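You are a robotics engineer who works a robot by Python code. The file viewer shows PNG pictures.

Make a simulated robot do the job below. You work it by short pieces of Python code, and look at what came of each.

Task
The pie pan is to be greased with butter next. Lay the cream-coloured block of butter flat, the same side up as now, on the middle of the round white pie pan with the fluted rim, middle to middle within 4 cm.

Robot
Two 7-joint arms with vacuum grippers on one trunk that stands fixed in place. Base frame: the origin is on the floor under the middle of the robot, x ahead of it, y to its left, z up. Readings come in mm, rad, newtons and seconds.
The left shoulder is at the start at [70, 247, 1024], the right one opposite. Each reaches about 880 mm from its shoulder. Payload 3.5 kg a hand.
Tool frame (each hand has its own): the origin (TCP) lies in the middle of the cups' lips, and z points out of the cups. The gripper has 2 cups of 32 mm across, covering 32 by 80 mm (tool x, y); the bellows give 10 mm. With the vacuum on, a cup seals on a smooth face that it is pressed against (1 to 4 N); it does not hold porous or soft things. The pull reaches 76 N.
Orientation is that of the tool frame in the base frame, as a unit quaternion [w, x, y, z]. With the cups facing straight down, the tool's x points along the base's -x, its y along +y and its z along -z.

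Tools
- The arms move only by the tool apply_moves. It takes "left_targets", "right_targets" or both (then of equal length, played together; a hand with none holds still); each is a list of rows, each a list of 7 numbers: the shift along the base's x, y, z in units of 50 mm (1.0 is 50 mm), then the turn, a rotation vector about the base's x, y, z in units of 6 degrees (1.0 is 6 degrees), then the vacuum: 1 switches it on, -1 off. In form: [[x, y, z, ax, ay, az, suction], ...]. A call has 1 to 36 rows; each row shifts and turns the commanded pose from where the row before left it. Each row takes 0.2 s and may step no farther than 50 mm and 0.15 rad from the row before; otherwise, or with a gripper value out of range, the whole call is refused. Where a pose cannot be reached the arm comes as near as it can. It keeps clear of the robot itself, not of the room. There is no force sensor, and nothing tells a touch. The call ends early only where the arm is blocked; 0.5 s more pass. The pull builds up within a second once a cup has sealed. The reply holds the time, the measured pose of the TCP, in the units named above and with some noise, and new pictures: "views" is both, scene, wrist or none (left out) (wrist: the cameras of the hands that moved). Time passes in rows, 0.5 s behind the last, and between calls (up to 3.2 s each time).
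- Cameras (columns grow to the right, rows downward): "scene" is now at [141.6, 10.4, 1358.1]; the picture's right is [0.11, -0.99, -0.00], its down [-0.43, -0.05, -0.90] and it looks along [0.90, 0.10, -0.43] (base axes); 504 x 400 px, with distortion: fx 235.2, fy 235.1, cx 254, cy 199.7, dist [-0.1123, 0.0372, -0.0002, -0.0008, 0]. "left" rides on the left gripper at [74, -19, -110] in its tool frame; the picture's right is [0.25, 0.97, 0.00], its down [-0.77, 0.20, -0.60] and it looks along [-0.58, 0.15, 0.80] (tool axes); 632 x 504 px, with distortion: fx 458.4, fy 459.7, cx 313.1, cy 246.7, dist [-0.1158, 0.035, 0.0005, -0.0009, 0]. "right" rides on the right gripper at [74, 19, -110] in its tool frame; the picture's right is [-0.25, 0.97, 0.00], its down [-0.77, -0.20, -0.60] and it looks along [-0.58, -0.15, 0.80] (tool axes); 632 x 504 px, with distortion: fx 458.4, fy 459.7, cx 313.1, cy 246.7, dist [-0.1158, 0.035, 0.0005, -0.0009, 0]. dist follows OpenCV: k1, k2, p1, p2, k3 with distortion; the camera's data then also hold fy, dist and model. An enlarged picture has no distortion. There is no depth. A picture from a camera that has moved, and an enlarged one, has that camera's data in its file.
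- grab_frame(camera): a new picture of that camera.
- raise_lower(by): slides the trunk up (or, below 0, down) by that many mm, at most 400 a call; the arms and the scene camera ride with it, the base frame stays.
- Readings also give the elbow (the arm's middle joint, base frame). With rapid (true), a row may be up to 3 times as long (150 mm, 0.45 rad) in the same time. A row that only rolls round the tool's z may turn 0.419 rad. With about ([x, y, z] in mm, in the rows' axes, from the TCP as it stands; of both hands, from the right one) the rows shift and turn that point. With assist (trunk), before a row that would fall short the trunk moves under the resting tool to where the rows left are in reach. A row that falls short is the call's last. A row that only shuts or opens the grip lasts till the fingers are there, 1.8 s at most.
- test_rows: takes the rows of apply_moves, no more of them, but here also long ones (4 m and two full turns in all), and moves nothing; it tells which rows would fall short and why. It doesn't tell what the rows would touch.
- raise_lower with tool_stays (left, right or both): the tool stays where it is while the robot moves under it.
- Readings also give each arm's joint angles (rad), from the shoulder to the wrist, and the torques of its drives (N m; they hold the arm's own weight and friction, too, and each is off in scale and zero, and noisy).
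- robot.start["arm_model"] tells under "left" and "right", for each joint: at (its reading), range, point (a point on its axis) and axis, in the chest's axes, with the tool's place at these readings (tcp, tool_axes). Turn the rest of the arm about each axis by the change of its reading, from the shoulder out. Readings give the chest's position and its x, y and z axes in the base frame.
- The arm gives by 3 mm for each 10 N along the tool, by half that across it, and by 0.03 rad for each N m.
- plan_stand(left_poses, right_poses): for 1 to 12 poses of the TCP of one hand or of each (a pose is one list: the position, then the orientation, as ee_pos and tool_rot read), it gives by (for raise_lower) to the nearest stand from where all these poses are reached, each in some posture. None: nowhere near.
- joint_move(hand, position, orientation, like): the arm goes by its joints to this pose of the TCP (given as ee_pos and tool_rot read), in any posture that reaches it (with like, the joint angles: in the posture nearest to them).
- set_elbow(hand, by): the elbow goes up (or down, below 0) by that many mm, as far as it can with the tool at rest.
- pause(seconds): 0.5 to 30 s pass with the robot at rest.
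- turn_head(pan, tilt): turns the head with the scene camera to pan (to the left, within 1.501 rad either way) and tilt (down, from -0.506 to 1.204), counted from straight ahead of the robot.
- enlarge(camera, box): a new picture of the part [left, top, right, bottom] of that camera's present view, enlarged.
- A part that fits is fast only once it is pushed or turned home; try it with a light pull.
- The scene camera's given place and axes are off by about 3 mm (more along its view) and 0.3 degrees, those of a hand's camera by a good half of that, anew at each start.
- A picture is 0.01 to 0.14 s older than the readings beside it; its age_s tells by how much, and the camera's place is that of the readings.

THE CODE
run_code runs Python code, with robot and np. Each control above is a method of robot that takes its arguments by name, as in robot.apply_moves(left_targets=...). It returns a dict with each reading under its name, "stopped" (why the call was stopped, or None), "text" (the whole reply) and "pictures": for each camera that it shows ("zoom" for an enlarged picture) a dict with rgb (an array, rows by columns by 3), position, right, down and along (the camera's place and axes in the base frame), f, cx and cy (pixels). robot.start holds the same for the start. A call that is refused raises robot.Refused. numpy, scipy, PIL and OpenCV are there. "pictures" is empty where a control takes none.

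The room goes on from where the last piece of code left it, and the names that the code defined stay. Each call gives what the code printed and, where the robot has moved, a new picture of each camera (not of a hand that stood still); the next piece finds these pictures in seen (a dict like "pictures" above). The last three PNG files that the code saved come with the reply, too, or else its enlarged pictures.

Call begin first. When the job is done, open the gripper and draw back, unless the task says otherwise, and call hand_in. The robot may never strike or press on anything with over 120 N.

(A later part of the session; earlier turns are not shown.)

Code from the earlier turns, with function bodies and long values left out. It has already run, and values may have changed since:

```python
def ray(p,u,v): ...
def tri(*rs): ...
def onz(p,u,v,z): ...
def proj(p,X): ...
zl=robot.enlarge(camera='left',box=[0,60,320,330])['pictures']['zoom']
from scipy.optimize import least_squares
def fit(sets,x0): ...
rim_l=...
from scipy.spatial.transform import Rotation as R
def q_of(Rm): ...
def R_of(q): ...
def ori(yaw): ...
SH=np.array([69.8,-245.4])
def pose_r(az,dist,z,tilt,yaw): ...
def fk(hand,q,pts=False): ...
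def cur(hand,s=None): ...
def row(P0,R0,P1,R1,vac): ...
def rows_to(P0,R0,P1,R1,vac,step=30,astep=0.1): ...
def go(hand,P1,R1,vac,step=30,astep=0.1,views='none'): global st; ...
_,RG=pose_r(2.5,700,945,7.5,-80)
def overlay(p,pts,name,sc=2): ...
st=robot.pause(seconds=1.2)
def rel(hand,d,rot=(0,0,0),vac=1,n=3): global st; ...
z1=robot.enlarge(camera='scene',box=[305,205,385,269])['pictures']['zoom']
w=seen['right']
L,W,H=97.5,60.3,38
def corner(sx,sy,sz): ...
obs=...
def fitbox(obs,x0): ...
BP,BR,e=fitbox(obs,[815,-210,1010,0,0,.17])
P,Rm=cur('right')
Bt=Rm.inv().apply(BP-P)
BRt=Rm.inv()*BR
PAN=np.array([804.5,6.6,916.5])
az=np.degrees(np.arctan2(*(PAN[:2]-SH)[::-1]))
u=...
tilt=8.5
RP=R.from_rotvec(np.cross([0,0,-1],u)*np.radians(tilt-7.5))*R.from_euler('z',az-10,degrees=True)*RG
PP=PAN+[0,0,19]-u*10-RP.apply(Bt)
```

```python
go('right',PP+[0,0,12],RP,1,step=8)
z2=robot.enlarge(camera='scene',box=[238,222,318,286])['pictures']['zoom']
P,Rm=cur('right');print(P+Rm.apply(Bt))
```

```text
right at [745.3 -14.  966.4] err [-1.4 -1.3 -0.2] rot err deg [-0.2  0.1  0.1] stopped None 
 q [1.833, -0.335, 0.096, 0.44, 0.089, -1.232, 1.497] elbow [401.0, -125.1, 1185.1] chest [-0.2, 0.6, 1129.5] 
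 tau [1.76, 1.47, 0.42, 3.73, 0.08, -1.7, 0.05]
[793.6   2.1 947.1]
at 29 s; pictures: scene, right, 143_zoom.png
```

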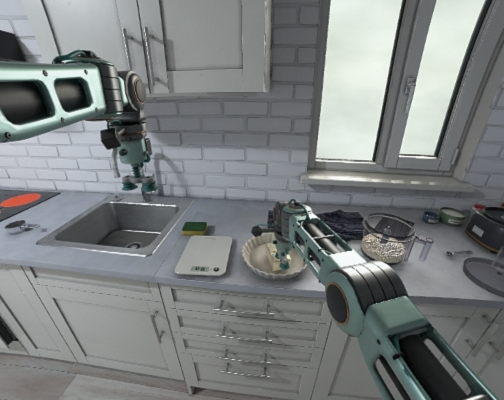

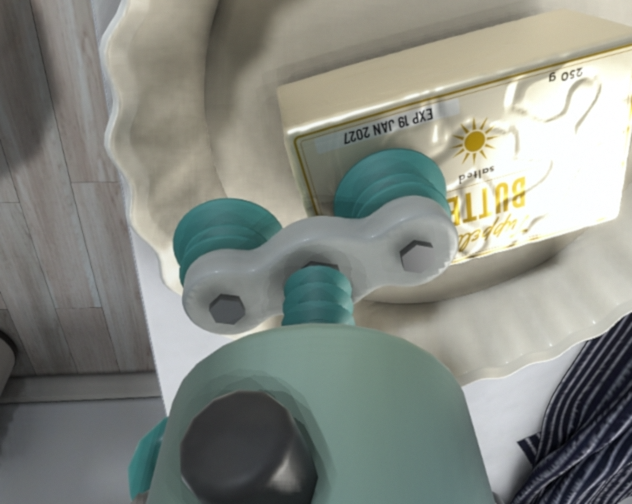

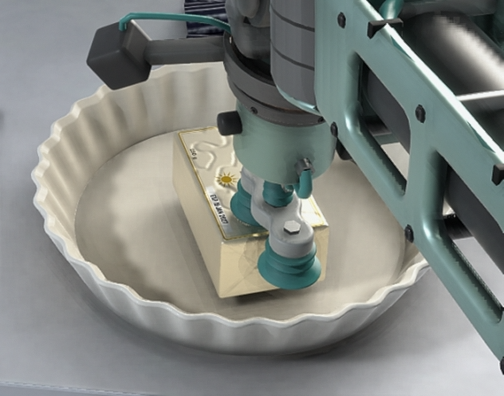

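```python
rel('right',[3.5,2,-5],n=3)
for i in range(5):
    rel('right',[0,0,-2.5],n=2)
    t=st['right_joint torques']
    if t[0]<-2.5 or st['right_ee_pos'][2]<951.5: break
z2=robot.enlarge(camera='scene',box=[238,222,318,286])['pictures']['zoom']
```

```text
right at [751.6 -11.7 962.8] z axis [0.143, 0.028, -0.989] stopped None 
 q [1.73, -0.34, 0.049, 0.251, 0.066, -1.325, 1.517] chest [-0.3, 0.6, 1129.5] 
 tau [1.26, 1.84, -0.43, 3.53, -0.04, -1.76, 0.06]
right at [750.9 -11.8 958.7] z axis [0.143, 0.028, -0.989] stopped None 
 q [1.759, -0.34, 0.066, 0.318, 0.08, -1.285, 1.504] chest [-0.5, 0.6, 1129.5] 
 tau [1.55, 1.06, 0.17, 3.78, 0.02, -1.81, 0.06]
right at [751.1 -12.9 957.5] z axis [0.143, 0.033, -0.989] stopped None 
 q [1.752, -0.339, 0.065, 0.307, 0.08, -1.288, 1.504] chest [-0.7, 0.5, 1129.6] 
 tau [-1.98, 1.29, 0.36, 4.65, 0.02, -2.0, 0.01]
right at [751.  -12.9 957.3] z axis [0.144, 0.034, -0.989] stopped None 
 q [1.754, -0.339, 0.066, 0.311, 0.08, -1.285, 1.504] chest [-0.2, 0.2, 1130.7] 
 tau [-2.92, -0.76, 0.71, 5.93, -0.12, -2.12, 0.03]
at 32 s; pictures: scene, right, 149_zoom.png
```

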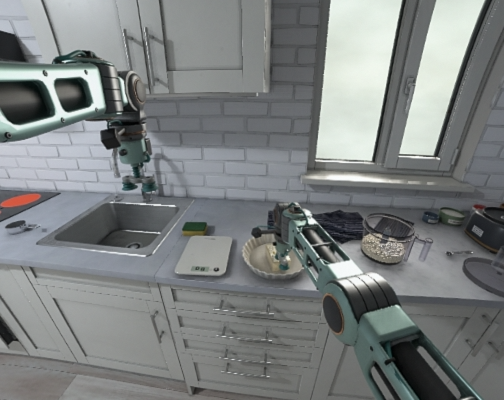

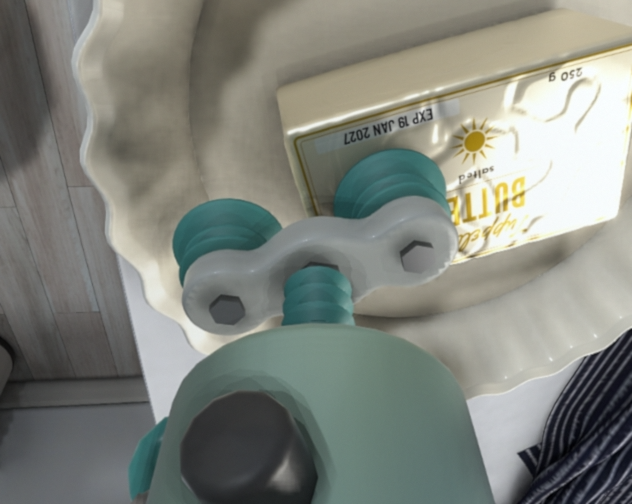

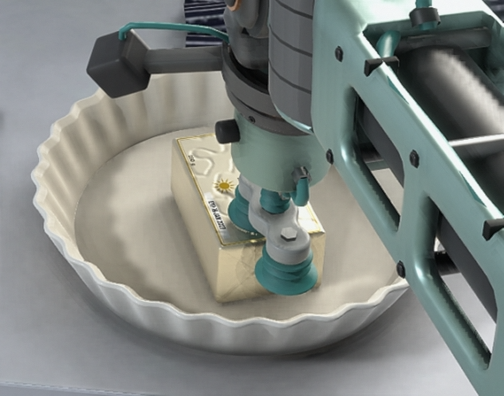

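```python
rel('right',[0,0,0],vac=-1,n=3)
st=robot.pause(seconds=1.0);print(st['right_joint torques'],st['right_ee_pos'])
rel('right',[-1,0,12],vac=-1,n=4)
rel('right',[-6,-2,25],vac=-1,n=4)
z2=robot.enlarge(camera='scene',box=[238,222,318,286])['pictures']['zoom']
```

```text
right at [747.1 -13.  954.7] z axis [0.144, 0.034, -0.989] stopped None 
 q [1.806, -0.337, 0.099, 0.424, 0.112, -1.22, 1.48] chest [0.2, 0.4, 1130.6] 
 tau [27.75, 2.83, -0.25, -8.51, 0.07, 0.1, 0.01]
[27.86, 3.15, 0.5, -7.75, 0.05, 0.03, 0.04] [747.2, -13.1, 954.7]
right at [747.3 -14.1 965.6] z axis [0.144, 0.034, -0.989] stopped None 
 q [1.824, -0.335, 0.103, 0.422, 0.112, -1.237, 1.48] chest [0.4, -0.7, 1130.1] 
 tau [27.7, 3.42, 0.13, -8.16, 0.03, 0.1, -0.03]
right at [741.1 -16.2 994.1] z axis [0.144, 0.034, -0.989] stopped None 
 q [1.922, -0.325, 0.141, 0.534, 0.126, -1.218, 1.47] chest [0.5, -0.7, 1130.1] 
 tau [27.29, 3.57, -0.22, -8.58, 0.02, 0.0, 0.01]
at 38 s; pictures: scene, right, 155_zoom.png
```

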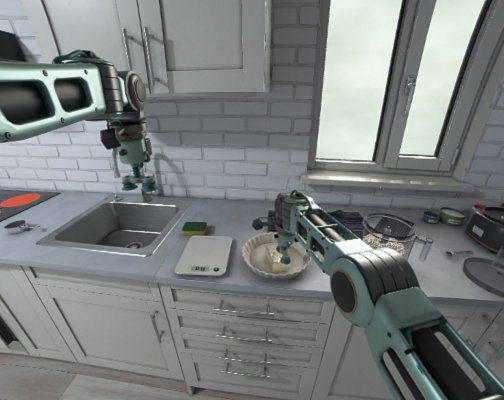

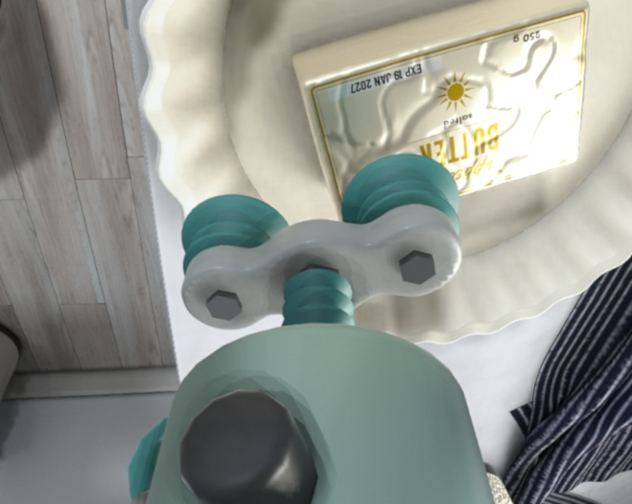

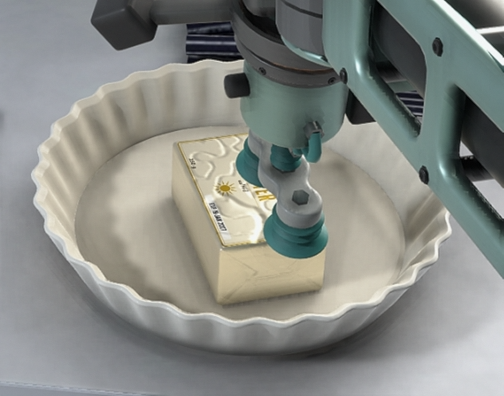

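```python
w3=seen['right']
go('right',np.array([690,-35,1110.]),RP,-1,step=25)
go('right',np.array([560,-280,1200.]),ori(-40),-1,step=35)
z3=robot.enlarge(camera='scene',box=[238,222,318,286])['pictures']['zoom']
z4=robot.enlarge(camera='scene',box=[160,180,460,310])['pictures']['zoom']
```

```text
right at [ 694.1  -33.5 1109.1] err [ 4.1  1.5 -0.9] rot err deg [0.  0.1 0.1] stopped None 
 q [2.278, -0.26, 0.257, 0.873, 0.155, -1.227, 1.45] elbow [354.4, -148.0, 1326.7] chest [0.5, -0.6, 1130.1] 
 tau [25.9, 5.76, 0.23, -8.48, -0.01, 0.16, -0.01]
right at [ 556.6 -279.3 1196.1] err [-3.4  0.7 -3.9] rot err deg [-0.3 -0.1 -0.4] stopped None 
 q [2.768, 0.0, -0.12, 1.487, -0.136, -1.278, 0.723] elbow [228.9, -251.3, 1452.2] chest [0.8, -0.4, 1130.1] 
 tau [17.66, 0.04, -0.3, -8.13, 0.16, -0.08, 0.07]
at 42 s; pictures: scene, right, 161_zoom.png, 162_zoom.png
```

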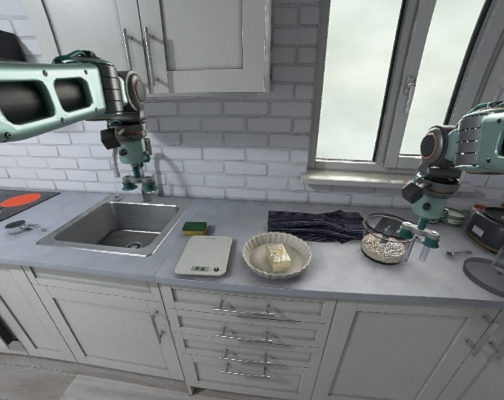

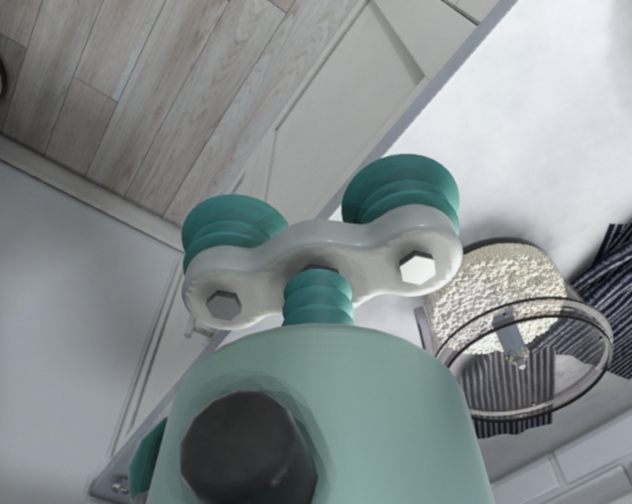

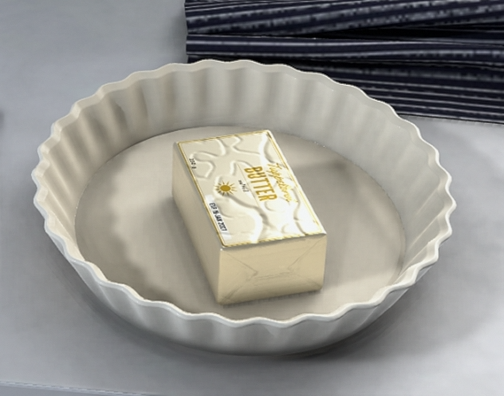

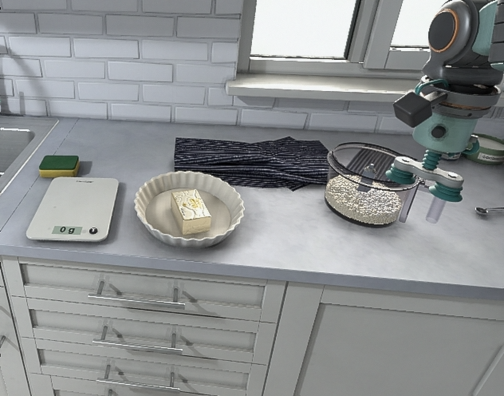

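```python
obs=[(z3,corner(1,1,1),(175,143)),(z3,corner(1,-1,1),(270,130)),(z3,corner(-1,-1,1),(327,234)),(z3,corner(-1,1,1),(221,249)),(z3,corner(-1,1,-1),(218,304)),(z3,corner(-1,-1,-1),(322,289)),
(w3,corner(-1,1,1),(306,83)),(w3,corner(1,1,1),(589,5)),(w3,corner(1,-1,1),(578,160))]
BP,BR,e=fitbox(obs,[800,0,936,0,0,.3]);print(BP,BR.as_euler('ZYX',degrees=True),e)
rim=[(33,175),(53,125),(105,86),(170,65),(245,61),(320,74),(388,104),(436,150),(455,203),(436,260),(380,302),(280,325),(165,306),(85,265),(42,212)]
cx=fit([(z3,rim),(zl,rim_l)],[800,0,950,120]);print(cx)
print('offset mm',np.linalg.norm(BP[:2]-cx[0][:2]))
```

```text
[796.5   3.5 935.1] [18.9 -0.5  0.9] [ 0.3 -1.6  1.  -0.8  0.9  0.3  0.8  0.   0.3 -0.5  0.3 -0.5  0.4 -1.3
 -0.7 -1.4 -1.7 -0.8]
(array([802.5,   6.5, 956.6, 118.6]), array([ 2.1,  2. ,  0.7,  0.3, -0.4, -0.5, -0. , -0.5,  0.2,  1. ,  1.1,
        1.1, -1.7, -1. ,  0.3, -0.5,  0.3, -0.6,  0.1, -1.6,  0.6, -0.6,
        0.4, -0.5,  0.3,  1.4,  0.2, -1.5, -2.8]))
offset mm 6.720787223499178
at 42 s; pictures: none, as the robot has not moved
```

Request:
hand_in()

```text
Handed in.
```

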